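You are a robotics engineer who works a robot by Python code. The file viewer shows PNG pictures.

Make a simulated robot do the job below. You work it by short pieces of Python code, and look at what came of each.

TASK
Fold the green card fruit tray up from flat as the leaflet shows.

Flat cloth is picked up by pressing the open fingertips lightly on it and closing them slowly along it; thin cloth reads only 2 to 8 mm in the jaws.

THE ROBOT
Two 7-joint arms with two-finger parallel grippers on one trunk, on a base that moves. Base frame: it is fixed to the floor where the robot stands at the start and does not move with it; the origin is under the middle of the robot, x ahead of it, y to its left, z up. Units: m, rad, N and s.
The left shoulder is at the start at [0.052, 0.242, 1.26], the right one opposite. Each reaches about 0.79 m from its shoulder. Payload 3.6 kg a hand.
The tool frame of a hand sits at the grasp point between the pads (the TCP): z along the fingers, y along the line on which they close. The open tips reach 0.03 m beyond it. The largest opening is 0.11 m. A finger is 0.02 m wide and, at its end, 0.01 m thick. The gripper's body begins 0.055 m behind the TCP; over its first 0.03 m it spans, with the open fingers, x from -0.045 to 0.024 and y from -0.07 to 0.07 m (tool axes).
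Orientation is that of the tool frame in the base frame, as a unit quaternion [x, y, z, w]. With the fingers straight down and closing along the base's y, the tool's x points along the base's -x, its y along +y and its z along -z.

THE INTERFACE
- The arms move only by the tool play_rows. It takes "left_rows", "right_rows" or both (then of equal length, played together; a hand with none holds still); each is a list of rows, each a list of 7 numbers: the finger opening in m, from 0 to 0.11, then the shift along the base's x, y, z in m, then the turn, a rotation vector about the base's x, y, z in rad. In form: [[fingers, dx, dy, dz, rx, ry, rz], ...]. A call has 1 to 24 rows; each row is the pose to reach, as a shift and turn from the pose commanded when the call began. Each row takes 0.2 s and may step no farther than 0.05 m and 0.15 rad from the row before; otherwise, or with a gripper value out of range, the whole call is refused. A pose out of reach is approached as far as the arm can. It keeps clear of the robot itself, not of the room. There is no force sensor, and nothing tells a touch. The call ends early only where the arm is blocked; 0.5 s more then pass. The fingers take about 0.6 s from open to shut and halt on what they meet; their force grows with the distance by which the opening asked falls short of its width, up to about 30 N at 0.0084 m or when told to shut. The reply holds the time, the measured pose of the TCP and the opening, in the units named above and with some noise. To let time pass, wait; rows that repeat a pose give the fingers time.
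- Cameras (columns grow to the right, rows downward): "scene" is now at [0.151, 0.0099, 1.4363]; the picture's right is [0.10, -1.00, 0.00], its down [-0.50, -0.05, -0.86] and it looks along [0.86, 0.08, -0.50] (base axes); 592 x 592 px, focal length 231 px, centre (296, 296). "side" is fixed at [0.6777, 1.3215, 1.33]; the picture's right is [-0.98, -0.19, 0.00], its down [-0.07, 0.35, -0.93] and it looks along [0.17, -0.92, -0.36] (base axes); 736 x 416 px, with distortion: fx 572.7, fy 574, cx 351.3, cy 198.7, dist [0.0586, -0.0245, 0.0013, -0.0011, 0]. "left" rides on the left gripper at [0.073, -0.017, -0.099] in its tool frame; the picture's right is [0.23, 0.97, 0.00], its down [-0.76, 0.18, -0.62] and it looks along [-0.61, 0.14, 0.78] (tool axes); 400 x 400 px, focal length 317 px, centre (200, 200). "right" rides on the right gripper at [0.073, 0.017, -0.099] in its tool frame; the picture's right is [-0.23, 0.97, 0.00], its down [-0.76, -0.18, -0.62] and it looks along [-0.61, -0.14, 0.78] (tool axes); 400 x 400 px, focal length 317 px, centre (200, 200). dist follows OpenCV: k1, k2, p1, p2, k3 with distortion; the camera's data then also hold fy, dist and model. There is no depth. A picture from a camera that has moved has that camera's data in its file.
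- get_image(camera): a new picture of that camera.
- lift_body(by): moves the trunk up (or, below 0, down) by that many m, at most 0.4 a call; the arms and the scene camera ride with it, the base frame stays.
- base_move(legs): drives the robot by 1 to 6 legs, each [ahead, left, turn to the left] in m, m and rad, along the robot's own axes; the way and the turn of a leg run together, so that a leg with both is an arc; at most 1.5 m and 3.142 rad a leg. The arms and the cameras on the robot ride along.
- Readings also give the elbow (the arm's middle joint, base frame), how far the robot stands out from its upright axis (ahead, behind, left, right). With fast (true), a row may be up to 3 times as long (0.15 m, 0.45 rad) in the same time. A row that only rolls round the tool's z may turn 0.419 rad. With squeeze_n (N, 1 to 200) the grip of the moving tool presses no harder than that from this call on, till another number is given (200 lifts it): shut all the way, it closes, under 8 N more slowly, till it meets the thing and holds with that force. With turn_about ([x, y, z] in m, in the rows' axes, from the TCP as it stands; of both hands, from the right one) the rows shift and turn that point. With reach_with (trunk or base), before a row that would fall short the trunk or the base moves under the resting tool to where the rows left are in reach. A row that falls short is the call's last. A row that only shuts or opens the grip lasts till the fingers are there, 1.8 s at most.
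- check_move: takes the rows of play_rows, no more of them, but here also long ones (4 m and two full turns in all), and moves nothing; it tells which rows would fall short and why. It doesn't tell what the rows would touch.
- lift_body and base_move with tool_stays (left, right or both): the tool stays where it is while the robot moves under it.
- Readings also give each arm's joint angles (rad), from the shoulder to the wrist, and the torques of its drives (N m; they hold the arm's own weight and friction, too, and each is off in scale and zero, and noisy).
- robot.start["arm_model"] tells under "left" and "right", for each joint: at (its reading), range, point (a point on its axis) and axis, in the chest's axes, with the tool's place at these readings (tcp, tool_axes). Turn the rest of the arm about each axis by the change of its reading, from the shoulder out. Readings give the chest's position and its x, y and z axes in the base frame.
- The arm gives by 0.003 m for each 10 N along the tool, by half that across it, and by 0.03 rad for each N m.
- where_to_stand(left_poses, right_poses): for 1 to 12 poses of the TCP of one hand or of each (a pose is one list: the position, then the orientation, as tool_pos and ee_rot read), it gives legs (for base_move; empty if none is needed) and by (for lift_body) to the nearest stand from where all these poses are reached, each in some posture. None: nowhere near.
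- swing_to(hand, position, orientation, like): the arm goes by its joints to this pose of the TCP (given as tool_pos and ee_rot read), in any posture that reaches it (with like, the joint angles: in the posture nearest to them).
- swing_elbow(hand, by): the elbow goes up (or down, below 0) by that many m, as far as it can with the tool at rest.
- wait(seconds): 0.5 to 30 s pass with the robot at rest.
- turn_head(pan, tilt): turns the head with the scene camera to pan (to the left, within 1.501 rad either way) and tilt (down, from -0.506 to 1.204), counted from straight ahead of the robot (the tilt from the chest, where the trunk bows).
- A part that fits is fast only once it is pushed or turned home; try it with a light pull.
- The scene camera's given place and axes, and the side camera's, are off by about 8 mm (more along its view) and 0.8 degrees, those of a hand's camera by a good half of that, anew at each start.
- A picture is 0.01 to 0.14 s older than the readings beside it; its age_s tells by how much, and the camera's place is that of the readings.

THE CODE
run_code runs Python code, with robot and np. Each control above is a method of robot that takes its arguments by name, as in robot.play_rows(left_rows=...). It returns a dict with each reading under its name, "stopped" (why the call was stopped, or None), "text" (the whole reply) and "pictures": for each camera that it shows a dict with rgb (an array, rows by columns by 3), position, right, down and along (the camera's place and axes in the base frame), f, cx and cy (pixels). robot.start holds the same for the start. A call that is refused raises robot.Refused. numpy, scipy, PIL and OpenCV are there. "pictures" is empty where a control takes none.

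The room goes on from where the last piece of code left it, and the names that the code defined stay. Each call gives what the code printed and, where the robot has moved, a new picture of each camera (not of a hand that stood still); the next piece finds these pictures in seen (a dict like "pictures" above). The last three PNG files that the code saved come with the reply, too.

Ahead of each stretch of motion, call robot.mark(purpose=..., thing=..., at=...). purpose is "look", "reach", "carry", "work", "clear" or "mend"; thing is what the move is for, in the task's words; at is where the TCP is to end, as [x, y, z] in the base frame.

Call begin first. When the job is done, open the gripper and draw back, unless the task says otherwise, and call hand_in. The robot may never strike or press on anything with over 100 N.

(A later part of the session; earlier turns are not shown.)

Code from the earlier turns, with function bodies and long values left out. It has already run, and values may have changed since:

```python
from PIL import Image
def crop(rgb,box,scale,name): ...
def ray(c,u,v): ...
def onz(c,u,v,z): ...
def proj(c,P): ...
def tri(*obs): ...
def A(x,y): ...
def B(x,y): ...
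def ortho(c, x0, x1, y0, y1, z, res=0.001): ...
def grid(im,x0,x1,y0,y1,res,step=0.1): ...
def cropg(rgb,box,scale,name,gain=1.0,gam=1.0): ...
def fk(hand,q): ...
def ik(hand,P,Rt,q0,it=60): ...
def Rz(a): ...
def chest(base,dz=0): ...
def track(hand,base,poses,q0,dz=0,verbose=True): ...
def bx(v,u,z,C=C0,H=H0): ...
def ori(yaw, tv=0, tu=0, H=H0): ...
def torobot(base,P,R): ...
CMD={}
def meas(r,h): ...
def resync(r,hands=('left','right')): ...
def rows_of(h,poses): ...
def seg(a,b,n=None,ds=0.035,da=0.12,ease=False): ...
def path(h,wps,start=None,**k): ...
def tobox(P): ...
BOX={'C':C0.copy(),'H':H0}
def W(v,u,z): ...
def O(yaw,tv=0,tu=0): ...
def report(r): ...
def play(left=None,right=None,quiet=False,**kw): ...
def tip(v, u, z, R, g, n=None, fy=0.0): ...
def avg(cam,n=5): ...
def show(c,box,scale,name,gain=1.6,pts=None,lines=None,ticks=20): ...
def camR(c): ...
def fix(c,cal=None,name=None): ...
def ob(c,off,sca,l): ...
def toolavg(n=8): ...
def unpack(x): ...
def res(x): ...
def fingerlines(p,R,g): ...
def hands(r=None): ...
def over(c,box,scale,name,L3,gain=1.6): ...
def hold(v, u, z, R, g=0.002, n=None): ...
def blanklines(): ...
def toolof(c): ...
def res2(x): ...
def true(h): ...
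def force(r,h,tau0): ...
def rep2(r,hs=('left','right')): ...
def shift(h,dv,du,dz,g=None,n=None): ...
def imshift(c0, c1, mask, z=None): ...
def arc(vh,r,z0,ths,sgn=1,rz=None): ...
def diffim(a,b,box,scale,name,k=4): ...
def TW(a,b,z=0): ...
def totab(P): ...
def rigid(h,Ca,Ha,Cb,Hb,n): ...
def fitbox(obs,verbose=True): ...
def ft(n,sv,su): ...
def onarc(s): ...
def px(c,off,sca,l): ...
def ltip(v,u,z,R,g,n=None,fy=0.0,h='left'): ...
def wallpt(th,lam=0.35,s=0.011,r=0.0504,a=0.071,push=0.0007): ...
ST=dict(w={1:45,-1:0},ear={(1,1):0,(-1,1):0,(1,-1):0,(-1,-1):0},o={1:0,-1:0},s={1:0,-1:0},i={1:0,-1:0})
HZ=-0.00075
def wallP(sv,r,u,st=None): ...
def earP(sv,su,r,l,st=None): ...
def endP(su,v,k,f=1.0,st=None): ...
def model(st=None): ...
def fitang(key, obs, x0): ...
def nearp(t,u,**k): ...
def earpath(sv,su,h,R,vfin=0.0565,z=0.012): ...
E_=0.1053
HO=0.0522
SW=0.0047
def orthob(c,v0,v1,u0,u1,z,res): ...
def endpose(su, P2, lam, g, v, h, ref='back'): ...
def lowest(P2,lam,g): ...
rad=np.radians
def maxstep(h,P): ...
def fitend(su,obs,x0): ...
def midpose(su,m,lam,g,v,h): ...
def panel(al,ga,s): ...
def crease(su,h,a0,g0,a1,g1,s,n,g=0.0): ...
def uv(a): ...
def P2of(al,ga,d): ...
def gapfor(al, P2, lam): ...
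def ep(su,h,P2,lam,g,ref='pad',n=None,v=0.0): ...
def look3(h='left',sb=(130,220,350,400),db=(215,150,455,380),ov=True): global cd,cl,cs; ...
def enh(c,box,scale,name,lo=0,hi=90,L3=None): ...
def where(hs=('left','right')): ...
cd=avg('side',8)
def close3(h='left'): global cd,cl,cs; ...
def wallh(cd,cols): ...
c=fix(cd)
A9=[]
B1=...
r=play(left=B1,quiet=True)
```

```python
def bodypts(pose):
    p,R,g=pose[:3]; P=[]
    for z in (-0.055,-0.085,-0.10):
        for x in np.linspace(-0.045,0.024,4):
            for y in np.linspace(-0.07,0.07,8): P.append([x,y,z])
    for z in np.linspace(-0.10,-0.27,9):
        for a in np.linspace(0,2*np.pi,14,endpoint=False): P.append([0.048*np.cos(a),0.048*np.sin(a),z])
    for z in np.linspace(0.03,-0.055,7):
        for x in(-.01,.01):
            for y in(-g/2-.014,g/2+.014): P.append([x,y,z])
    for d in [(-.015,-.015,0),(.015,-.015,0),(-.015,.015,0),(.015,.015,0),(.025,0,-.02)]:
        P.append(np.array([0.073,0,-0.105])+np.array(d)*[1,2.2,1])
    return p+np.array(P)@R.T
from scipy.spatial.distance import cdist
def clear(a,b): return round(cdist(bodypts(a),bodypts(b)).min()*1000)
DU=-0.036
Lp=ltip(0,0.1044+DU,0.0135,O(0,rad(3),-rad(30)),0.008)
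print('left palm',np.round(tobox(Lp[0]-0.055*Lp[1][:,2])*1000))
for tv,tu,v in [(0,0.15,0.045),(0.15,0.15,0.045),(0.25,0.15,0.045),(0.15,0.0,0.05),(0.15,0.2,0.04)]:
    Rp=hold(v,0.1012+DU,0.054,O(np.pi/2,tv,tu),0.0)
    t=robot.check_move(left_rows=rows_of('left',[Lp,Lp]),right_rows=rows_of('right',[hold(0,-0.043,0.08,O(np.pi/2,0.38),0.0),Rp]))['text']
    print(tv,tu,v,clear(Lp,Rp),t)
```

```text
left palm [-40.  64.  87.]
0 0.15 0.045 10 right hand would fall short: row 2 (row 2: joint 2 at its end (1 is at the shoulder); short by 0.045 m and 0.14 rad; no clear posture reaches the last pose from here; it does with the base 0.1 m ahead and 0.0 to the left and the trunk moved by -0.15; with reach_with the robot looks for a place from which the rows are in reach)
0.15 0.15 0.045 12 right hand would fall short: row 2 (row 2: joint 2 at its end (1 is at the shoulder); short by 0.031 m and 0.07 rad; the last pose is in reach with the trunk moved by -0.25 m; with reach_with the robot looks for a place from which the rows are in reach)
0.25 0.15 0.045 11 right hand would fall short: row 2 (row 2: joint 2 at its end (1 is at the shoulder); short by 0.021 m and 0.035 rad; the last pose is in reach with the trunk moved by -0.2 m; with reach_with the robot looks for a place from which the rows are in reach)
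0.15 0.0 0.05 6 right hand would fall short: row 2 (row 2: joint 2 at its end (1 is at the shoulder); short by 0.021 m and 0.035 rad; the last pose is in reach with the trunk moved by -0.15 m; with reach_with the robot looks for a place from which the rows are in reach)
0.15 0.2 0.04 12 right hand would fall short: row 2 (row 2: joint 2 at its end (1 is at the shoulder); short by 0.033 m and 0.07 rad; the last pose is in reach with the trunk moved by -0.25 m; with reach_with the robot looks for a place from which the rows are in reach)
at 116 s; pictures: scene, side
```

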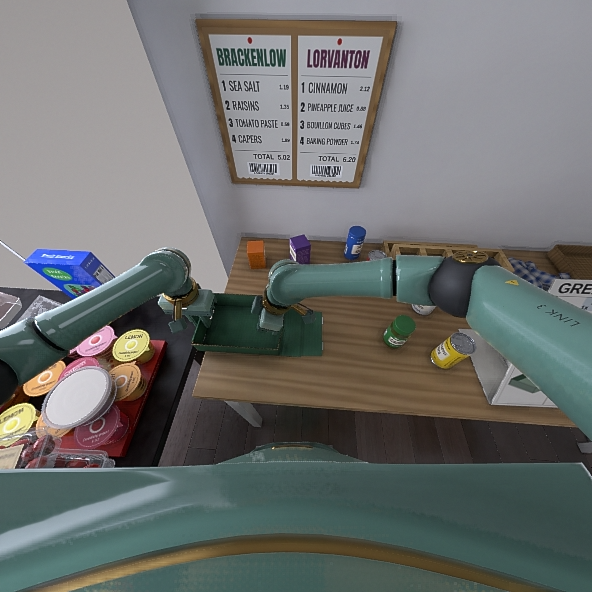

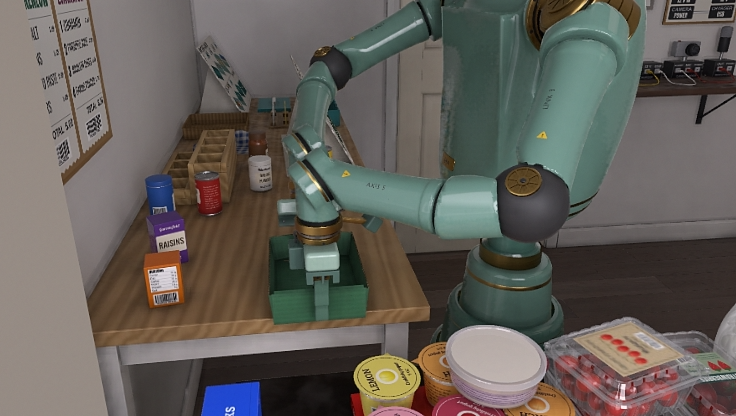

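```python
for DV,DU in [(-0.0,-0.07),(-0.04,-0.05),(-0.04,-0.07)]:
  Lp=ltip(DV,0.1044+DU,0.0135,O(0,rad(3),-rad(35)),0.008)
  for yaw,tv,tu,v in [(np.pi/2,0.15,0.12,0.05),(0.8,0.15,0.1,0.05),(0,0.15,0.1,0.05),(0.4,0.1,0.1,0.05)]:
    Rp=hold(DV+v,0.1012+DU,0.054,O(yaw,tv,tu),0.0)
    t=robot.check_move(left_rows=rows_of('left',[Lp,Lp]),right_rows=rows_of('right',[hold(0,-0.043,0.08,O(np.pi/2,0.38),0.0),Rp]))['text']
    print(DV,DU,round(yaw,2),tv,tu,v,clear(Lp,Rp),t[:140])
```

```text
-0.0 -0.07 1.57 0.15 0.12 0.05 21 right hand would fall short: row 2 (row 2: joint 2 at its end (1 is at the shoulder); short by 0.01 m and 0.017 rad; the last pose is in rea
-0.0 -0.07 0.8 0.15 0.1 0.05 26 right hand would fall short: row 2 (row 2: joint 2 at its end (1 is at the shoulder); short by 0.008 m and 0.052 rad; the last pose is in re
-0.0 -0.07 0 0.15 0.1 0.05 43 right hand would fall short: row 2 (row 2: joint 2 at its end (1 is at the shoulder); short by 0.009 m and 0.122 rad; the last pose is in re
-0.0 -0.07 0.4 0.1 0.1 0.05 34 right hand would fall short: row 2 (row 2: joint 2 at its end (1 is at the shoulder); short by 0.013 m and 0.14 rad; the last pose is in rea
-0.04 -0.05 1.57 0.15 0.12 0.05 21 right hand would fall short: row 2 (row 2: joint 2 at its end (1 is at the shoulder); short by 0.006 m and 0.017 rad; the last pose is in re
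-0.04 -0.05 0.8 0.15 0.1 0.05 26 right hand would fall short: row 2 (row 2: joint 2 at its end (1 is at the shoulder); short by 0.005 m and 0.017 rad; the last pose is in re
-0.04 -0.05 0 0.15 0.1 0.05 43 right hand would fall short: row 2 (row 2: joint 2 at its end (1 is at the shoulder); short by 0.005 m and 0.052 rad; the last pose is in re
-0.04 -0.05 0.4 0.1 0.1 0.05 34 right hand would fall short: row 2 (row 2: joint 2 at its end (1 is at the shoulder); short by 0.01 m and 0.105 rad; the last pose is in rea
-0.04 -0.07 1.57 0.15 0.12 0.05 21 every row is in reach
-0.04 -0.07 0.8 0.15 0.1 0.05 26 every row is in reach
-0.04 -0.07 0 0.15 0.1 0.05 43 every row is in reach
-0.04 -0.07 0.4 0.1 0.1 0.05 34 every row is in reach
at 116 s; pictures: scene, side
```

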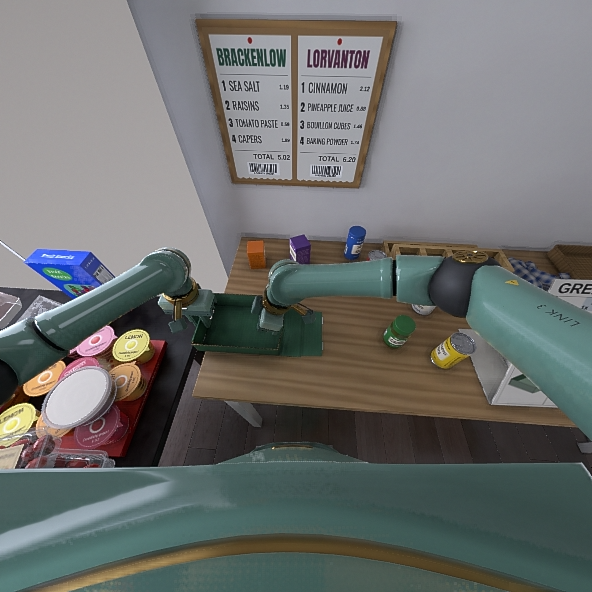

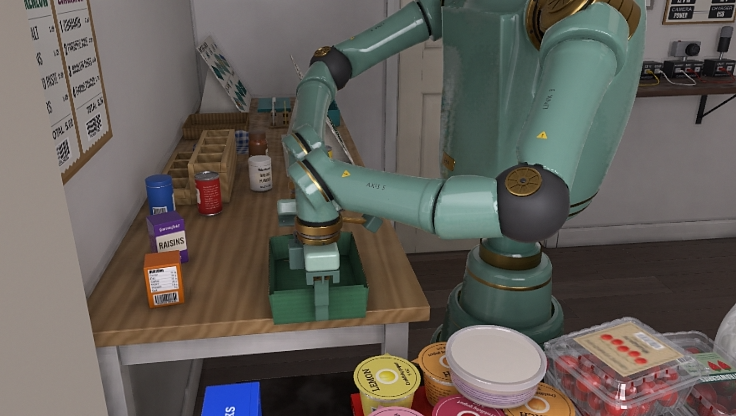

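```python
DV,DU=-0.05,-0.065
TL=rad(30)
B2=[ltip(0,u,0.0132,O(0,rad(2.5)*f,-TL*f),g) for u,f,g in [(0.1105,0.25,0.016),(0.1095,0.5,0.016),(0.1078,0.75,0.012),(0.1058,1,0.008),(0.1046,1,0.0)]]
print(maxstep('left',B2))
Lend=ltip(DV,0.1046+DU,0.0135,O(0,rad(2.5),-TL),0.0)
RR=O(0,0.12,0.05)
Rabove=hold(DV+0.042-0.002,0.102+DU,0.072,RR,0.0)
print(clear(Lend,hold(DV+0.042,0.102+DU,0.045,RR,0.0)))
Rw=path('right',[hold(0,-0.045,0.03,O(np.pi/2-0.1,0.36),0.0,1),hold(0,-0.05,0.085,O(np.pi/2-0.36,0.33),0.0,2),hold(-0.004,-0.03,0.095,O(0.55,0.22,0.03),0.0,5),Rabove+(4,)])
Lw=[B2[-1]]+path('left',[Lend+(9,)],start=B2[-1]); Lw+= [Lend]*(len(Rw)-len(Lw))
print(maxstep('right',Rw),len(Rw),len(Lw),[clear(a,b) for a,b in zip(Lw,Rw)])
print(robot.check_move(left_rows=rows_of('left',B2+Lw),right_rows=rows_of('right',[tuple(CMD['right'])]*len(B2)+Rw))['text'])
```

```text
[0.005 0.131]
8
[0.037 0.141] 12 12 [57, 49, 54, 43, 33, 29, 24, 21, 25, 30, 19, 20]
every row is in reach
at 116 s; pictures: scene, side
```

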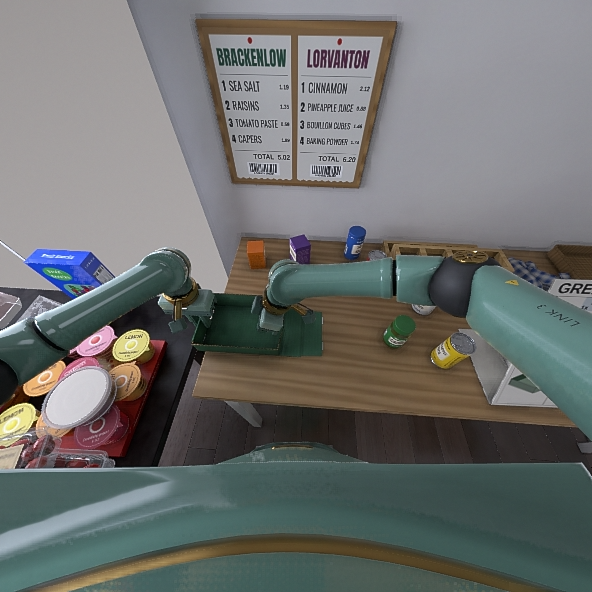

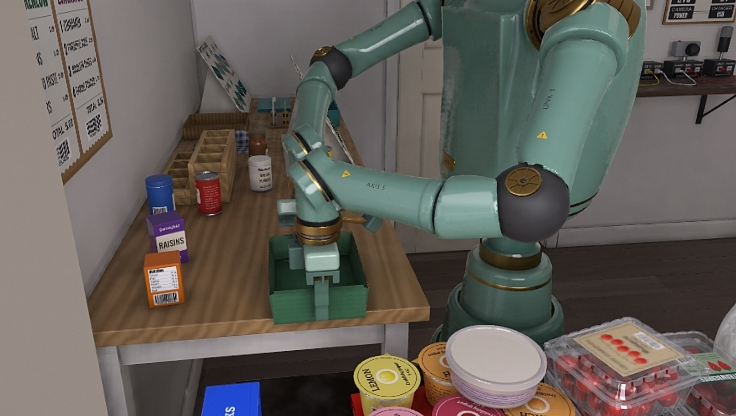

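```python
TL=rad(35)
B2=[ltip(0,u,0.0132,O(0,rad(2.5)*f,-TL*f),g) for u,f,g in [(0.111,0.2,0.016),(0.110,0.4,0.016),(0.1095,0.6,0.016),(0.1078,0.8,0.012),(0.1058,1,0.008),(0.1046,1,0.0)]]
Lend=ltip(DV,0.1046+DU,0.0135,O(0,rad(2.5),-TL),0.0)
RR=O(0,0.12,0.1)
Rabove=hold(DV+0.048-0.002,0.102+DU,0.072,RR,0.0)
print(clear(Lend,hold(DV+0.046,0.102+DU,0.048,RR,0.0)))
Rw=path('right',[hold(0,-0.045,0.03,O(np.pi/2-0.1,0.36),0.0,1),hold(0,-0.055,0.085,O(np.pi/2-0.36,0.33),0.0,2),hold(-0.0,-0.04,0.095,O(0.55,0.24,0.05),0.0,5),Rabove+(4,)])
Lw=[B2[-1]]+path('left',[Lend+(9,)],start=B2[-1]); Lw+= [Lend]*(len(Rw)-len(Lw))
print(maxstep('left',B2),maxstep('right',Rw),len(Rw),len(Lw),[clear(a,b) for a,b in zip(Lw,Rw)])
t=robot.check_move(left_rows=rows_of('left',B2+Lw+[Lend]),right_rows=rows_of('right',[tuple(CMD['right'])]*len(B2)+Rw+[hold(DV+0.046,0.102+DU,0.038,RR,0.0)]))['text']; print(t)
if t.startswith('every'):
    robot.mark(purpose='reach',thing='left end wall of the tray, pinched low',at=B2[-1][0].tolist())
    r=play(left=B2,quiet=True,squeeze_n=15); rep2(r); print(r['left_elbow'])
    close3(); where()
```

```text
37
[0.005 0.122] [0.037 0.143] 12 12 [57, 51, 59, 51, 44, 42, 37, 35, 39, 45, 45, 48]
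every row is in reach
left cmd [  2.7 104.6  13.2] read [ -0.6 107.5  14.3] cam [  0.6 105.   14.8] rot [-0.013  0.013 -0.016] F [ 24.2 -11.9  -9.9] gap 0.0067
right cmd [ -1.  -43.   -3.3] read [  0.2 -41.7   4.7] cam [  0.2 -42.9   2.4] rot [ 0.004 -0.006 -0.004] F [ 1.3 -2.8 22.2] gap 0.0001
[0.5027, 0.6717, 1.0607]
left cmd [  2.7 104.6  13.2] cam [  0.6 105.   14.8] rot [-0.013  0.013 -0.016]
right cmd [ -1.  -43.   -3.3] cam [  0.2 -42.9   2.4] rot [ 0.004 -0.006 -0.004]
at 117 s; pictures: scene, left, side, c.png, b.png, a.png
```

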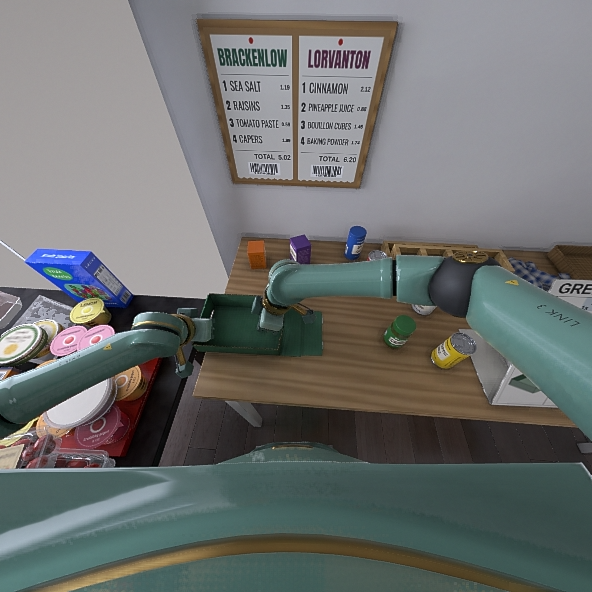

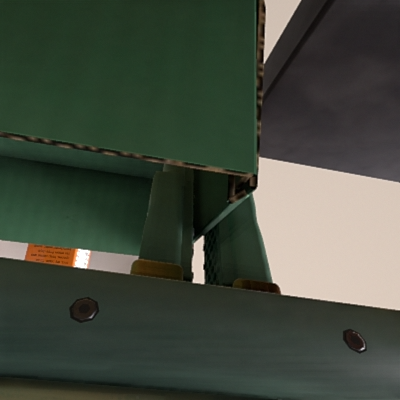

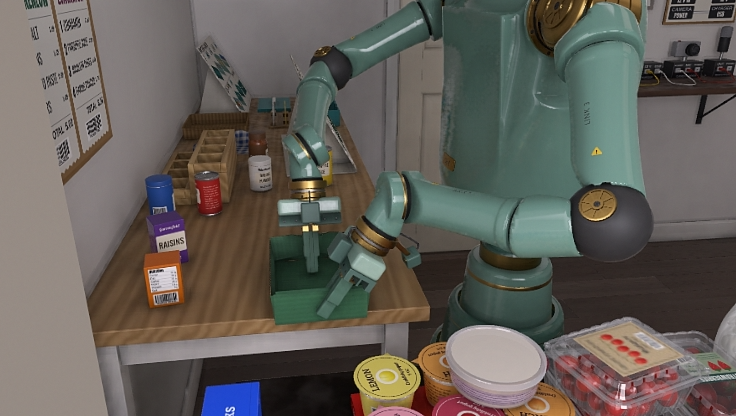

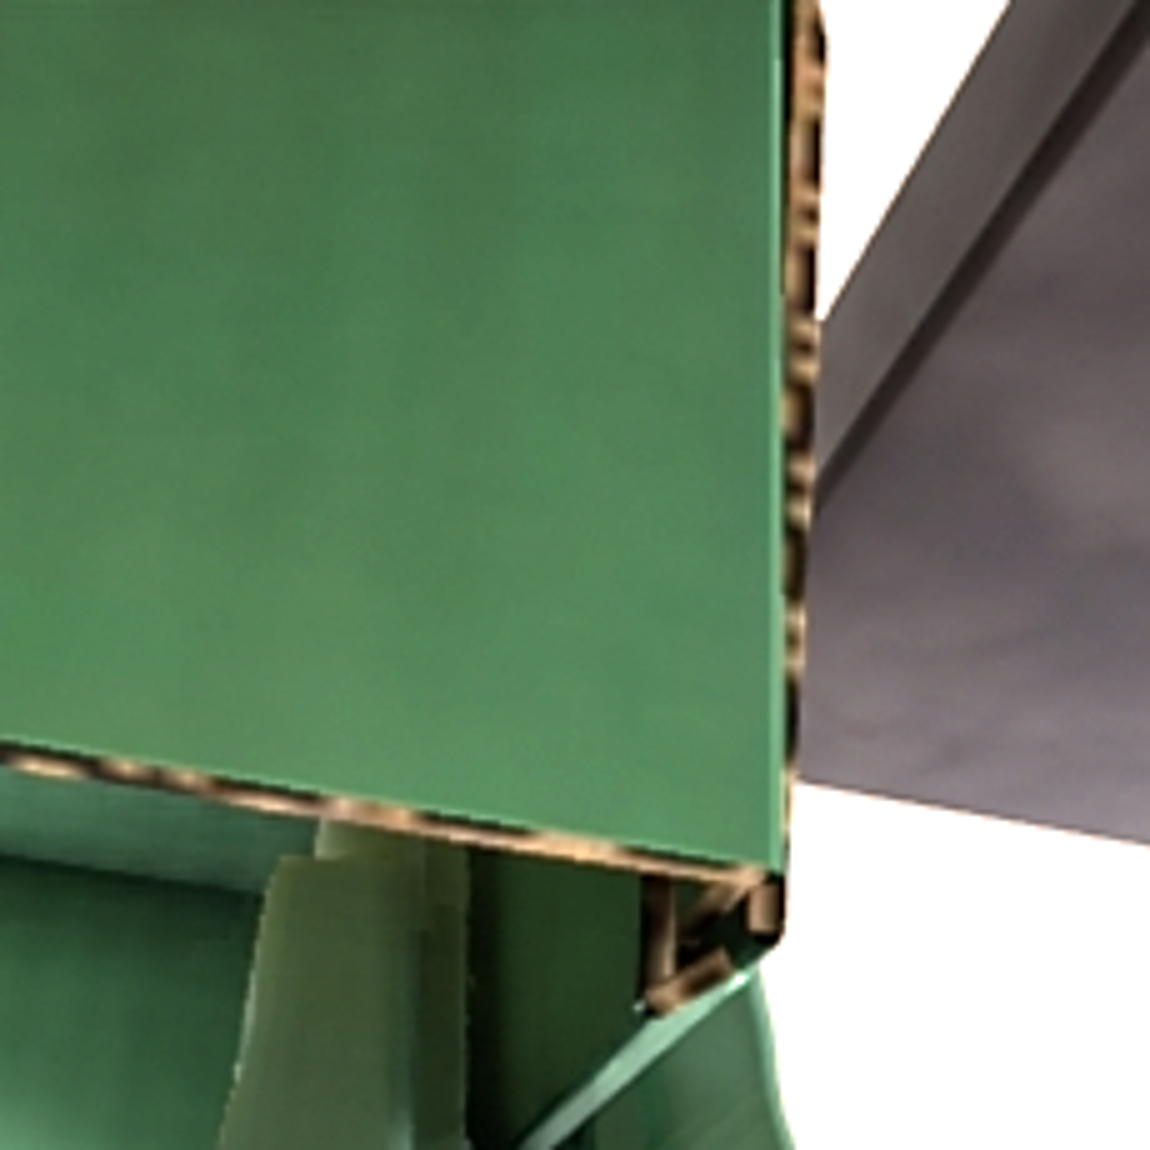

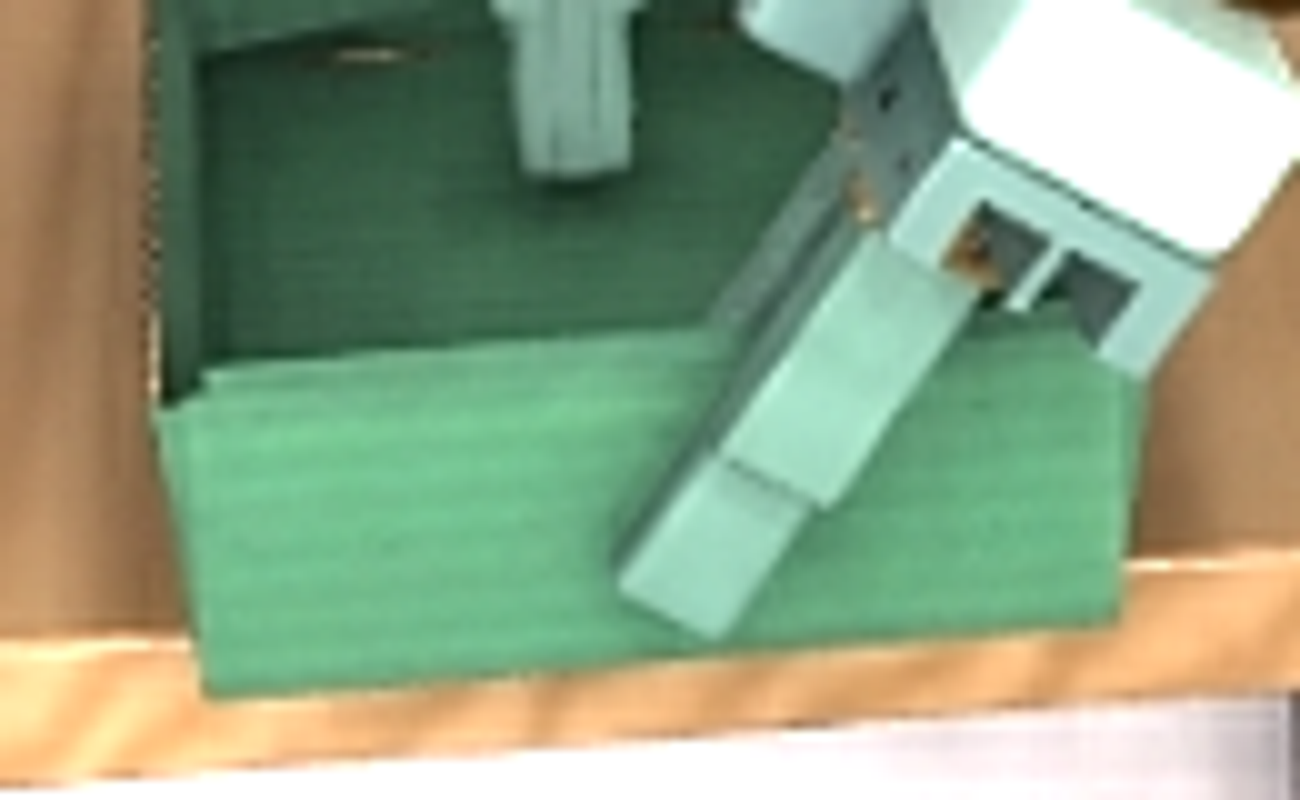

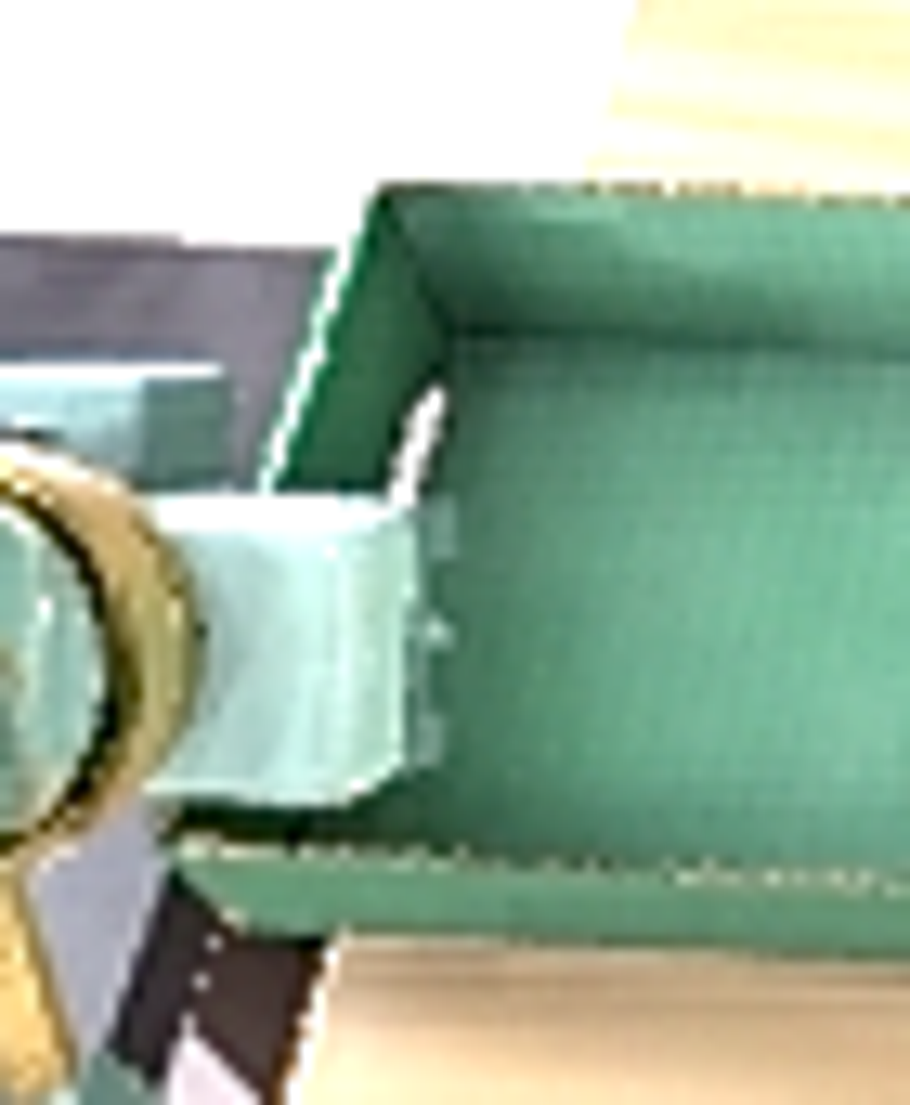

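```python
robot.mark(purpose='carry',thing='tray, fully onto the table; right hand over the left wall top',at=Lend[0].tolist())
r=play(left=Lw,right=Rw,quiet=True); rep2(r); print(r['left_elbow'],r['right_elbow'])
BOX0=dict(BOX); BOX['C']=W(DV-0.0015,DU+0.001,0)
ST['o'][1]=90; ST['s'][1]=55; ST['i'][1]=125; ST['w']={1:87,-1:85}
cl=avg('left',3); cr=avg('right',3); cd=avg('side',4); cs=avg('scene',4)
over(cr,(0,0,400,300),3.5,'c.png',model()); over(cs,(160,240,380,420),6,'a.png',model()); over(cd,(235,150,455,350),6,'b.png',model())
where()
```

```text
left cmd [-47.3  39.6  13.5] read [-49.4  39.4  14.5] cam [-48.9  39.4  14.7] rot [-0.011  0.002 -0.006] F [ 24.5 -13.4  -9.1] gap 0.0058
right cmd [-4.  37.  74.2] read [-1.6 35.8 71.9] cam [-3.1 35.5 71.2] rot [-0.01   0.001 -0.001] F [-3.2 -6.6  6.2] gap 0.0001
[0.4987, 0.6298, 1.0175] [0.8922, 0.2185, 1.1947]
left cmd [  4.2 103.6  13.5] cam [  2.6 103.4  14.7] rot [-0.011  0.002 -0.006]
right cmd [ 47.5 101.   74.2] cam [48.4 99.5 71.2] rot [-0.01   0.001 -0.001]
at 121 s; pictures: scene, right, left, side, c.png, a.png, b.png
```

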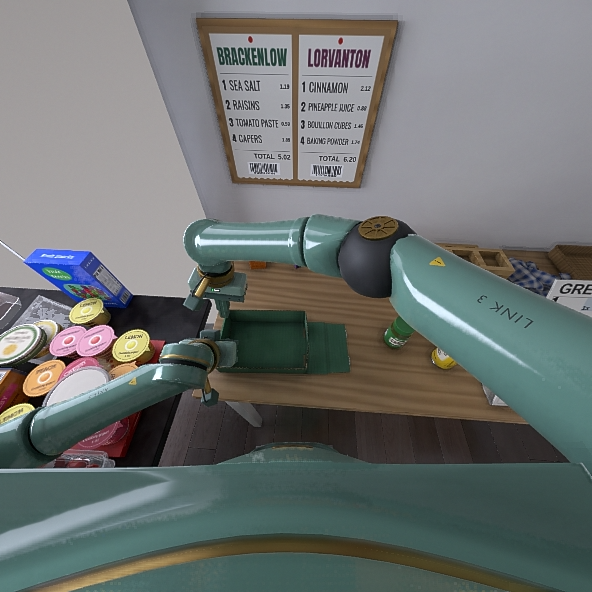

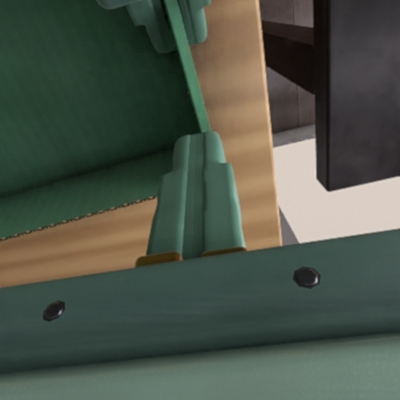

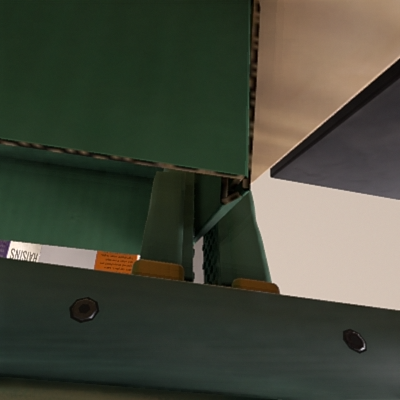

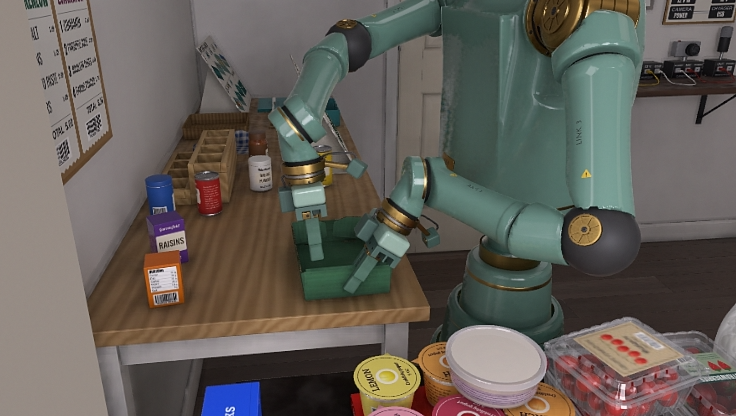

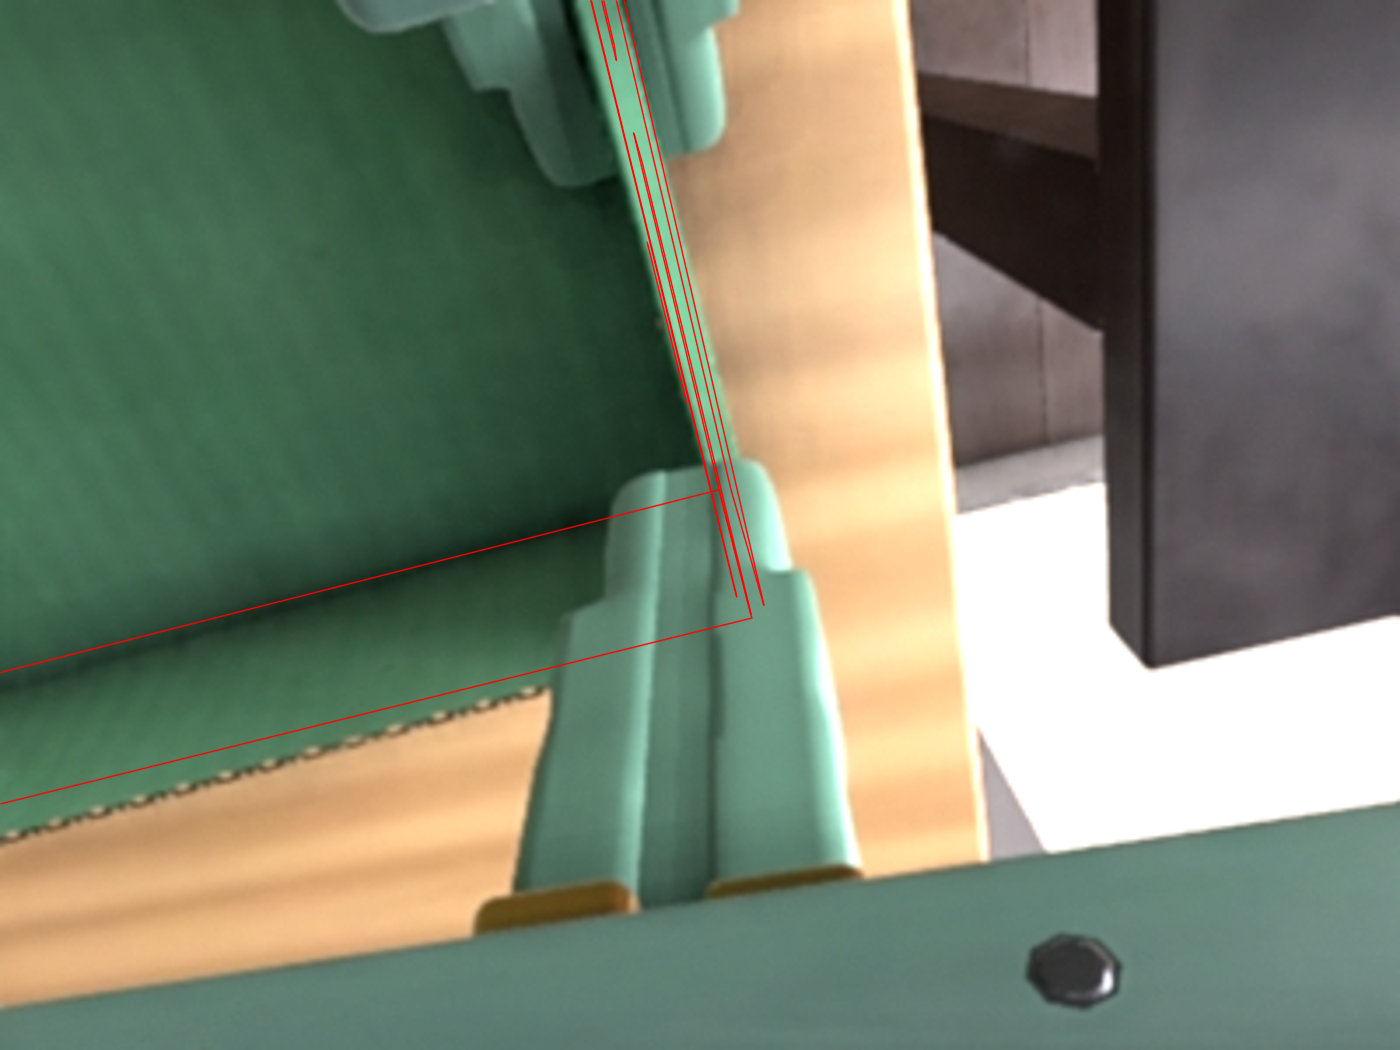

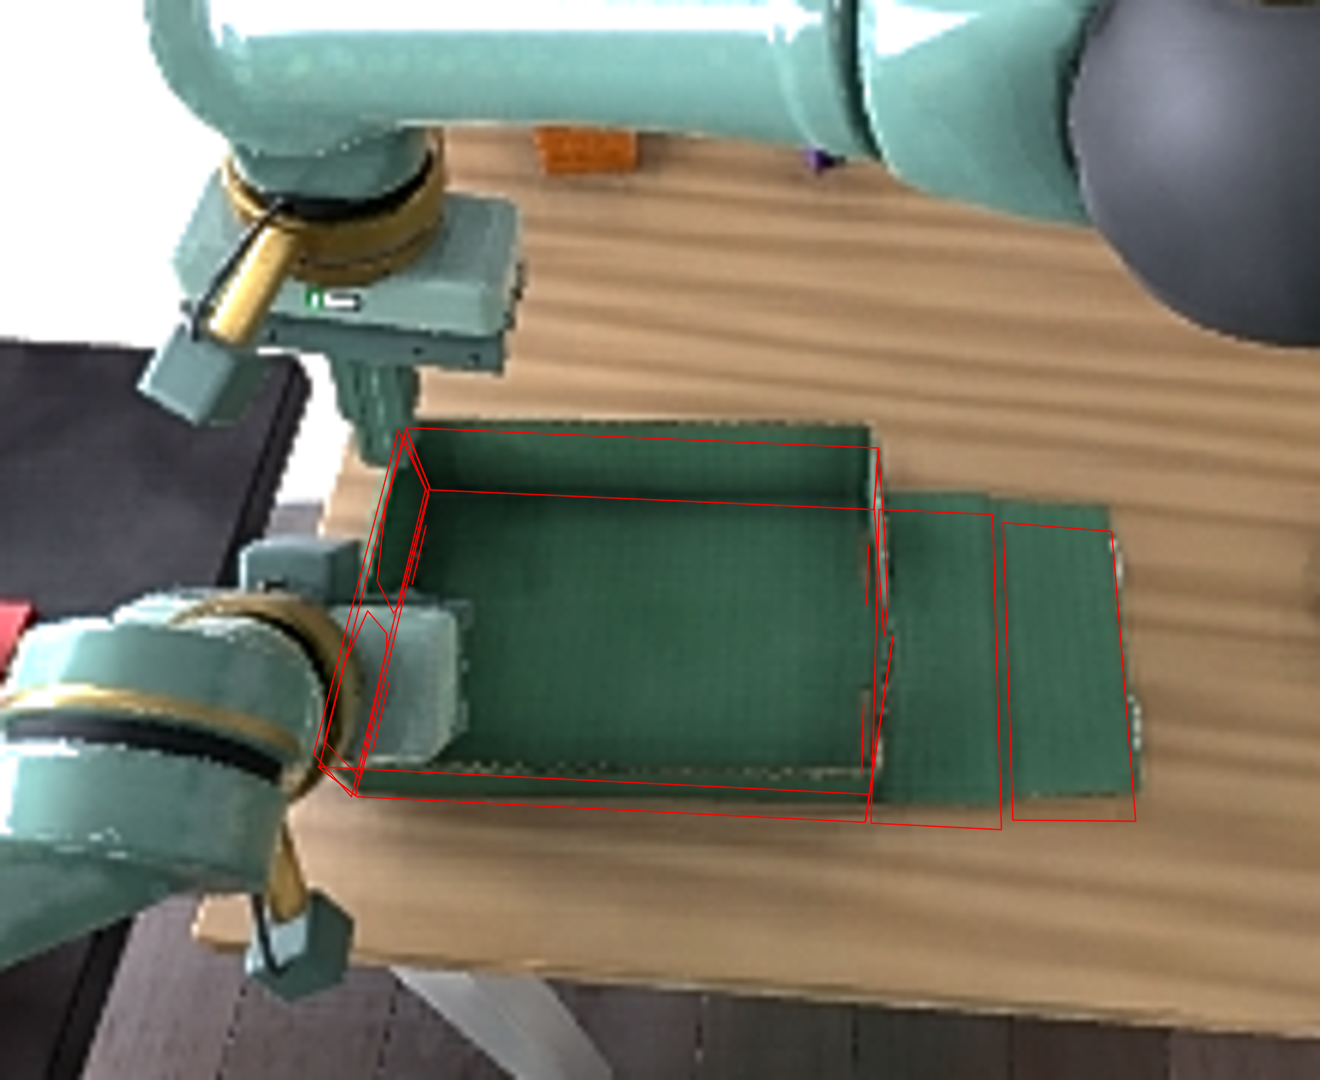

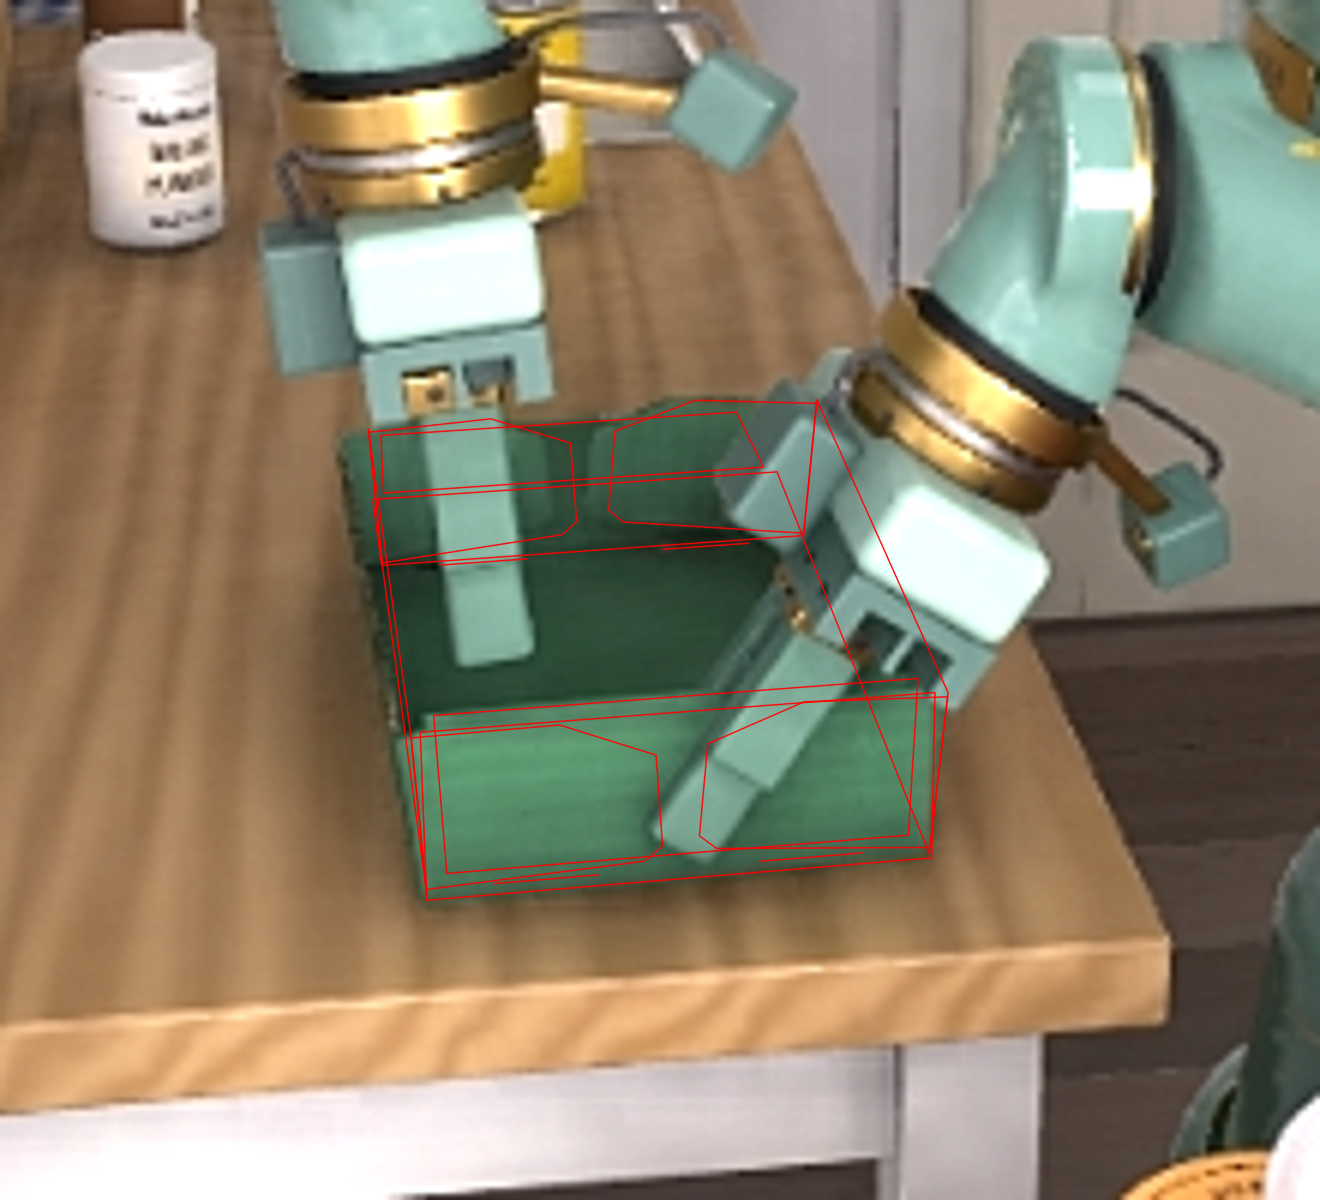

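```python
Pz=shift('right',-0.002,0.0015,-0.013,None,2)
p,R_,g=Pz[-1]
Pz+=[(p-np.array([0,0,d]),R_,g) for d in (0.004,0.007,0.010,0.012)]
robot.mark(purpose='work',thing='top of the left inner wall, pressed down',at=Pz[-1][0].tolist())
r=play(right=Pz,quiet=True); rep2(r); print(r['text'])
cl0=cl
cl=avg('left',4); cr=avg('right',3); cd=avg('side',4)
im=Image.new('RGB',(1400,700))
for i,c in enumerate((cl0,cl)): im.paste(Image.fromarray(np.clip(c['rgb']*2.6,0,255).astype(np.uint8)).crop((190,150,270,230)).resize((700,700),Image.BICUBIC),(700*i,0))
im.save('a.png'); show(cr,(0,0,400,300),3,'c.png'); show(cd,(280,220,420,320),8,'b.png',gain=1.9); where()
```

```text
left cmd [  4.2 103.6  13.5] read [  2.  103.5  14.2] cam [  2.3 103.5  14.2] rot [-0.01   0.004 -0.005] F [ 25.4 -12.  -10.9] gap 0.0059
right cmd [ 45.5 102.5  49.2] read [ 46.5 102.1  56.5] cam [ 46.5 101.4  54.3] rot [-0.003 -0.004 -0.002] F [ -5.3 -11.3  32.3] gap 0.0001
time: 121.9
left_tool_pos: [0.8256, 0.492, 0.8593]
left_ee_rot: [-0.158, 0.94, 0.066, 0.294]
left_finger_gap: 0.0059
left_joint angles: [0.284, 0.716, -0.988, 2.183, 0.494, -1.648, 1.585]
left_joint torques: [6.44, 3.57, 2.87, 5.66, -0.52, -0.02, -0.21]
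left_elbow: [0.4979, 0.6341, 1.0196]
right_tool_pos: [0.888, 0.5093, 0.9068]
right_ee_rot: [-0.164, 0.984, 0.049, -0.058]
right_finger_gap: 0.0001
right_joint angles: [1.401, -0.389, -1.881, 0.752, 2.096, -1.395, 1.585]
right_joint torques: [8.07, -0.87, 0.98, 0.16, -0.5, 0.22, -0.09]
right_elbow: [0.8832, 0.2229, 1.1813]
right joints allow a turn about the tool's z of: [1.396, -4.538]
trunk travel left (down, up): [-0.378, 0.385]
robot x, y, heading: [0.5492, 0.191, 0.387]
stands out: [0.503, 0.285, 0.502, 0.312]
chest position: [0.5797, 0.2023, 1.2636]
chest axes: [[0.9226, 0.376, -0.0862], [-0.3774, 0.9261, 0.0003], [0.0799, 0.0323, 0.9963]]
head pan, tilt: [0.0, 0.948]
left cmd [  4.2 103.6  13.5] cam [  2.3 103.5  14.2] rot [-0.01   0.004 -0.005]
right cmd [ 45.5 102.5  49.2] cam [ 46.5 101.4  54.3] rot [-0.003 -0.004 -0.002]
at 122 s; pictures: scene, right, side, a.png, c.png, b.png
```

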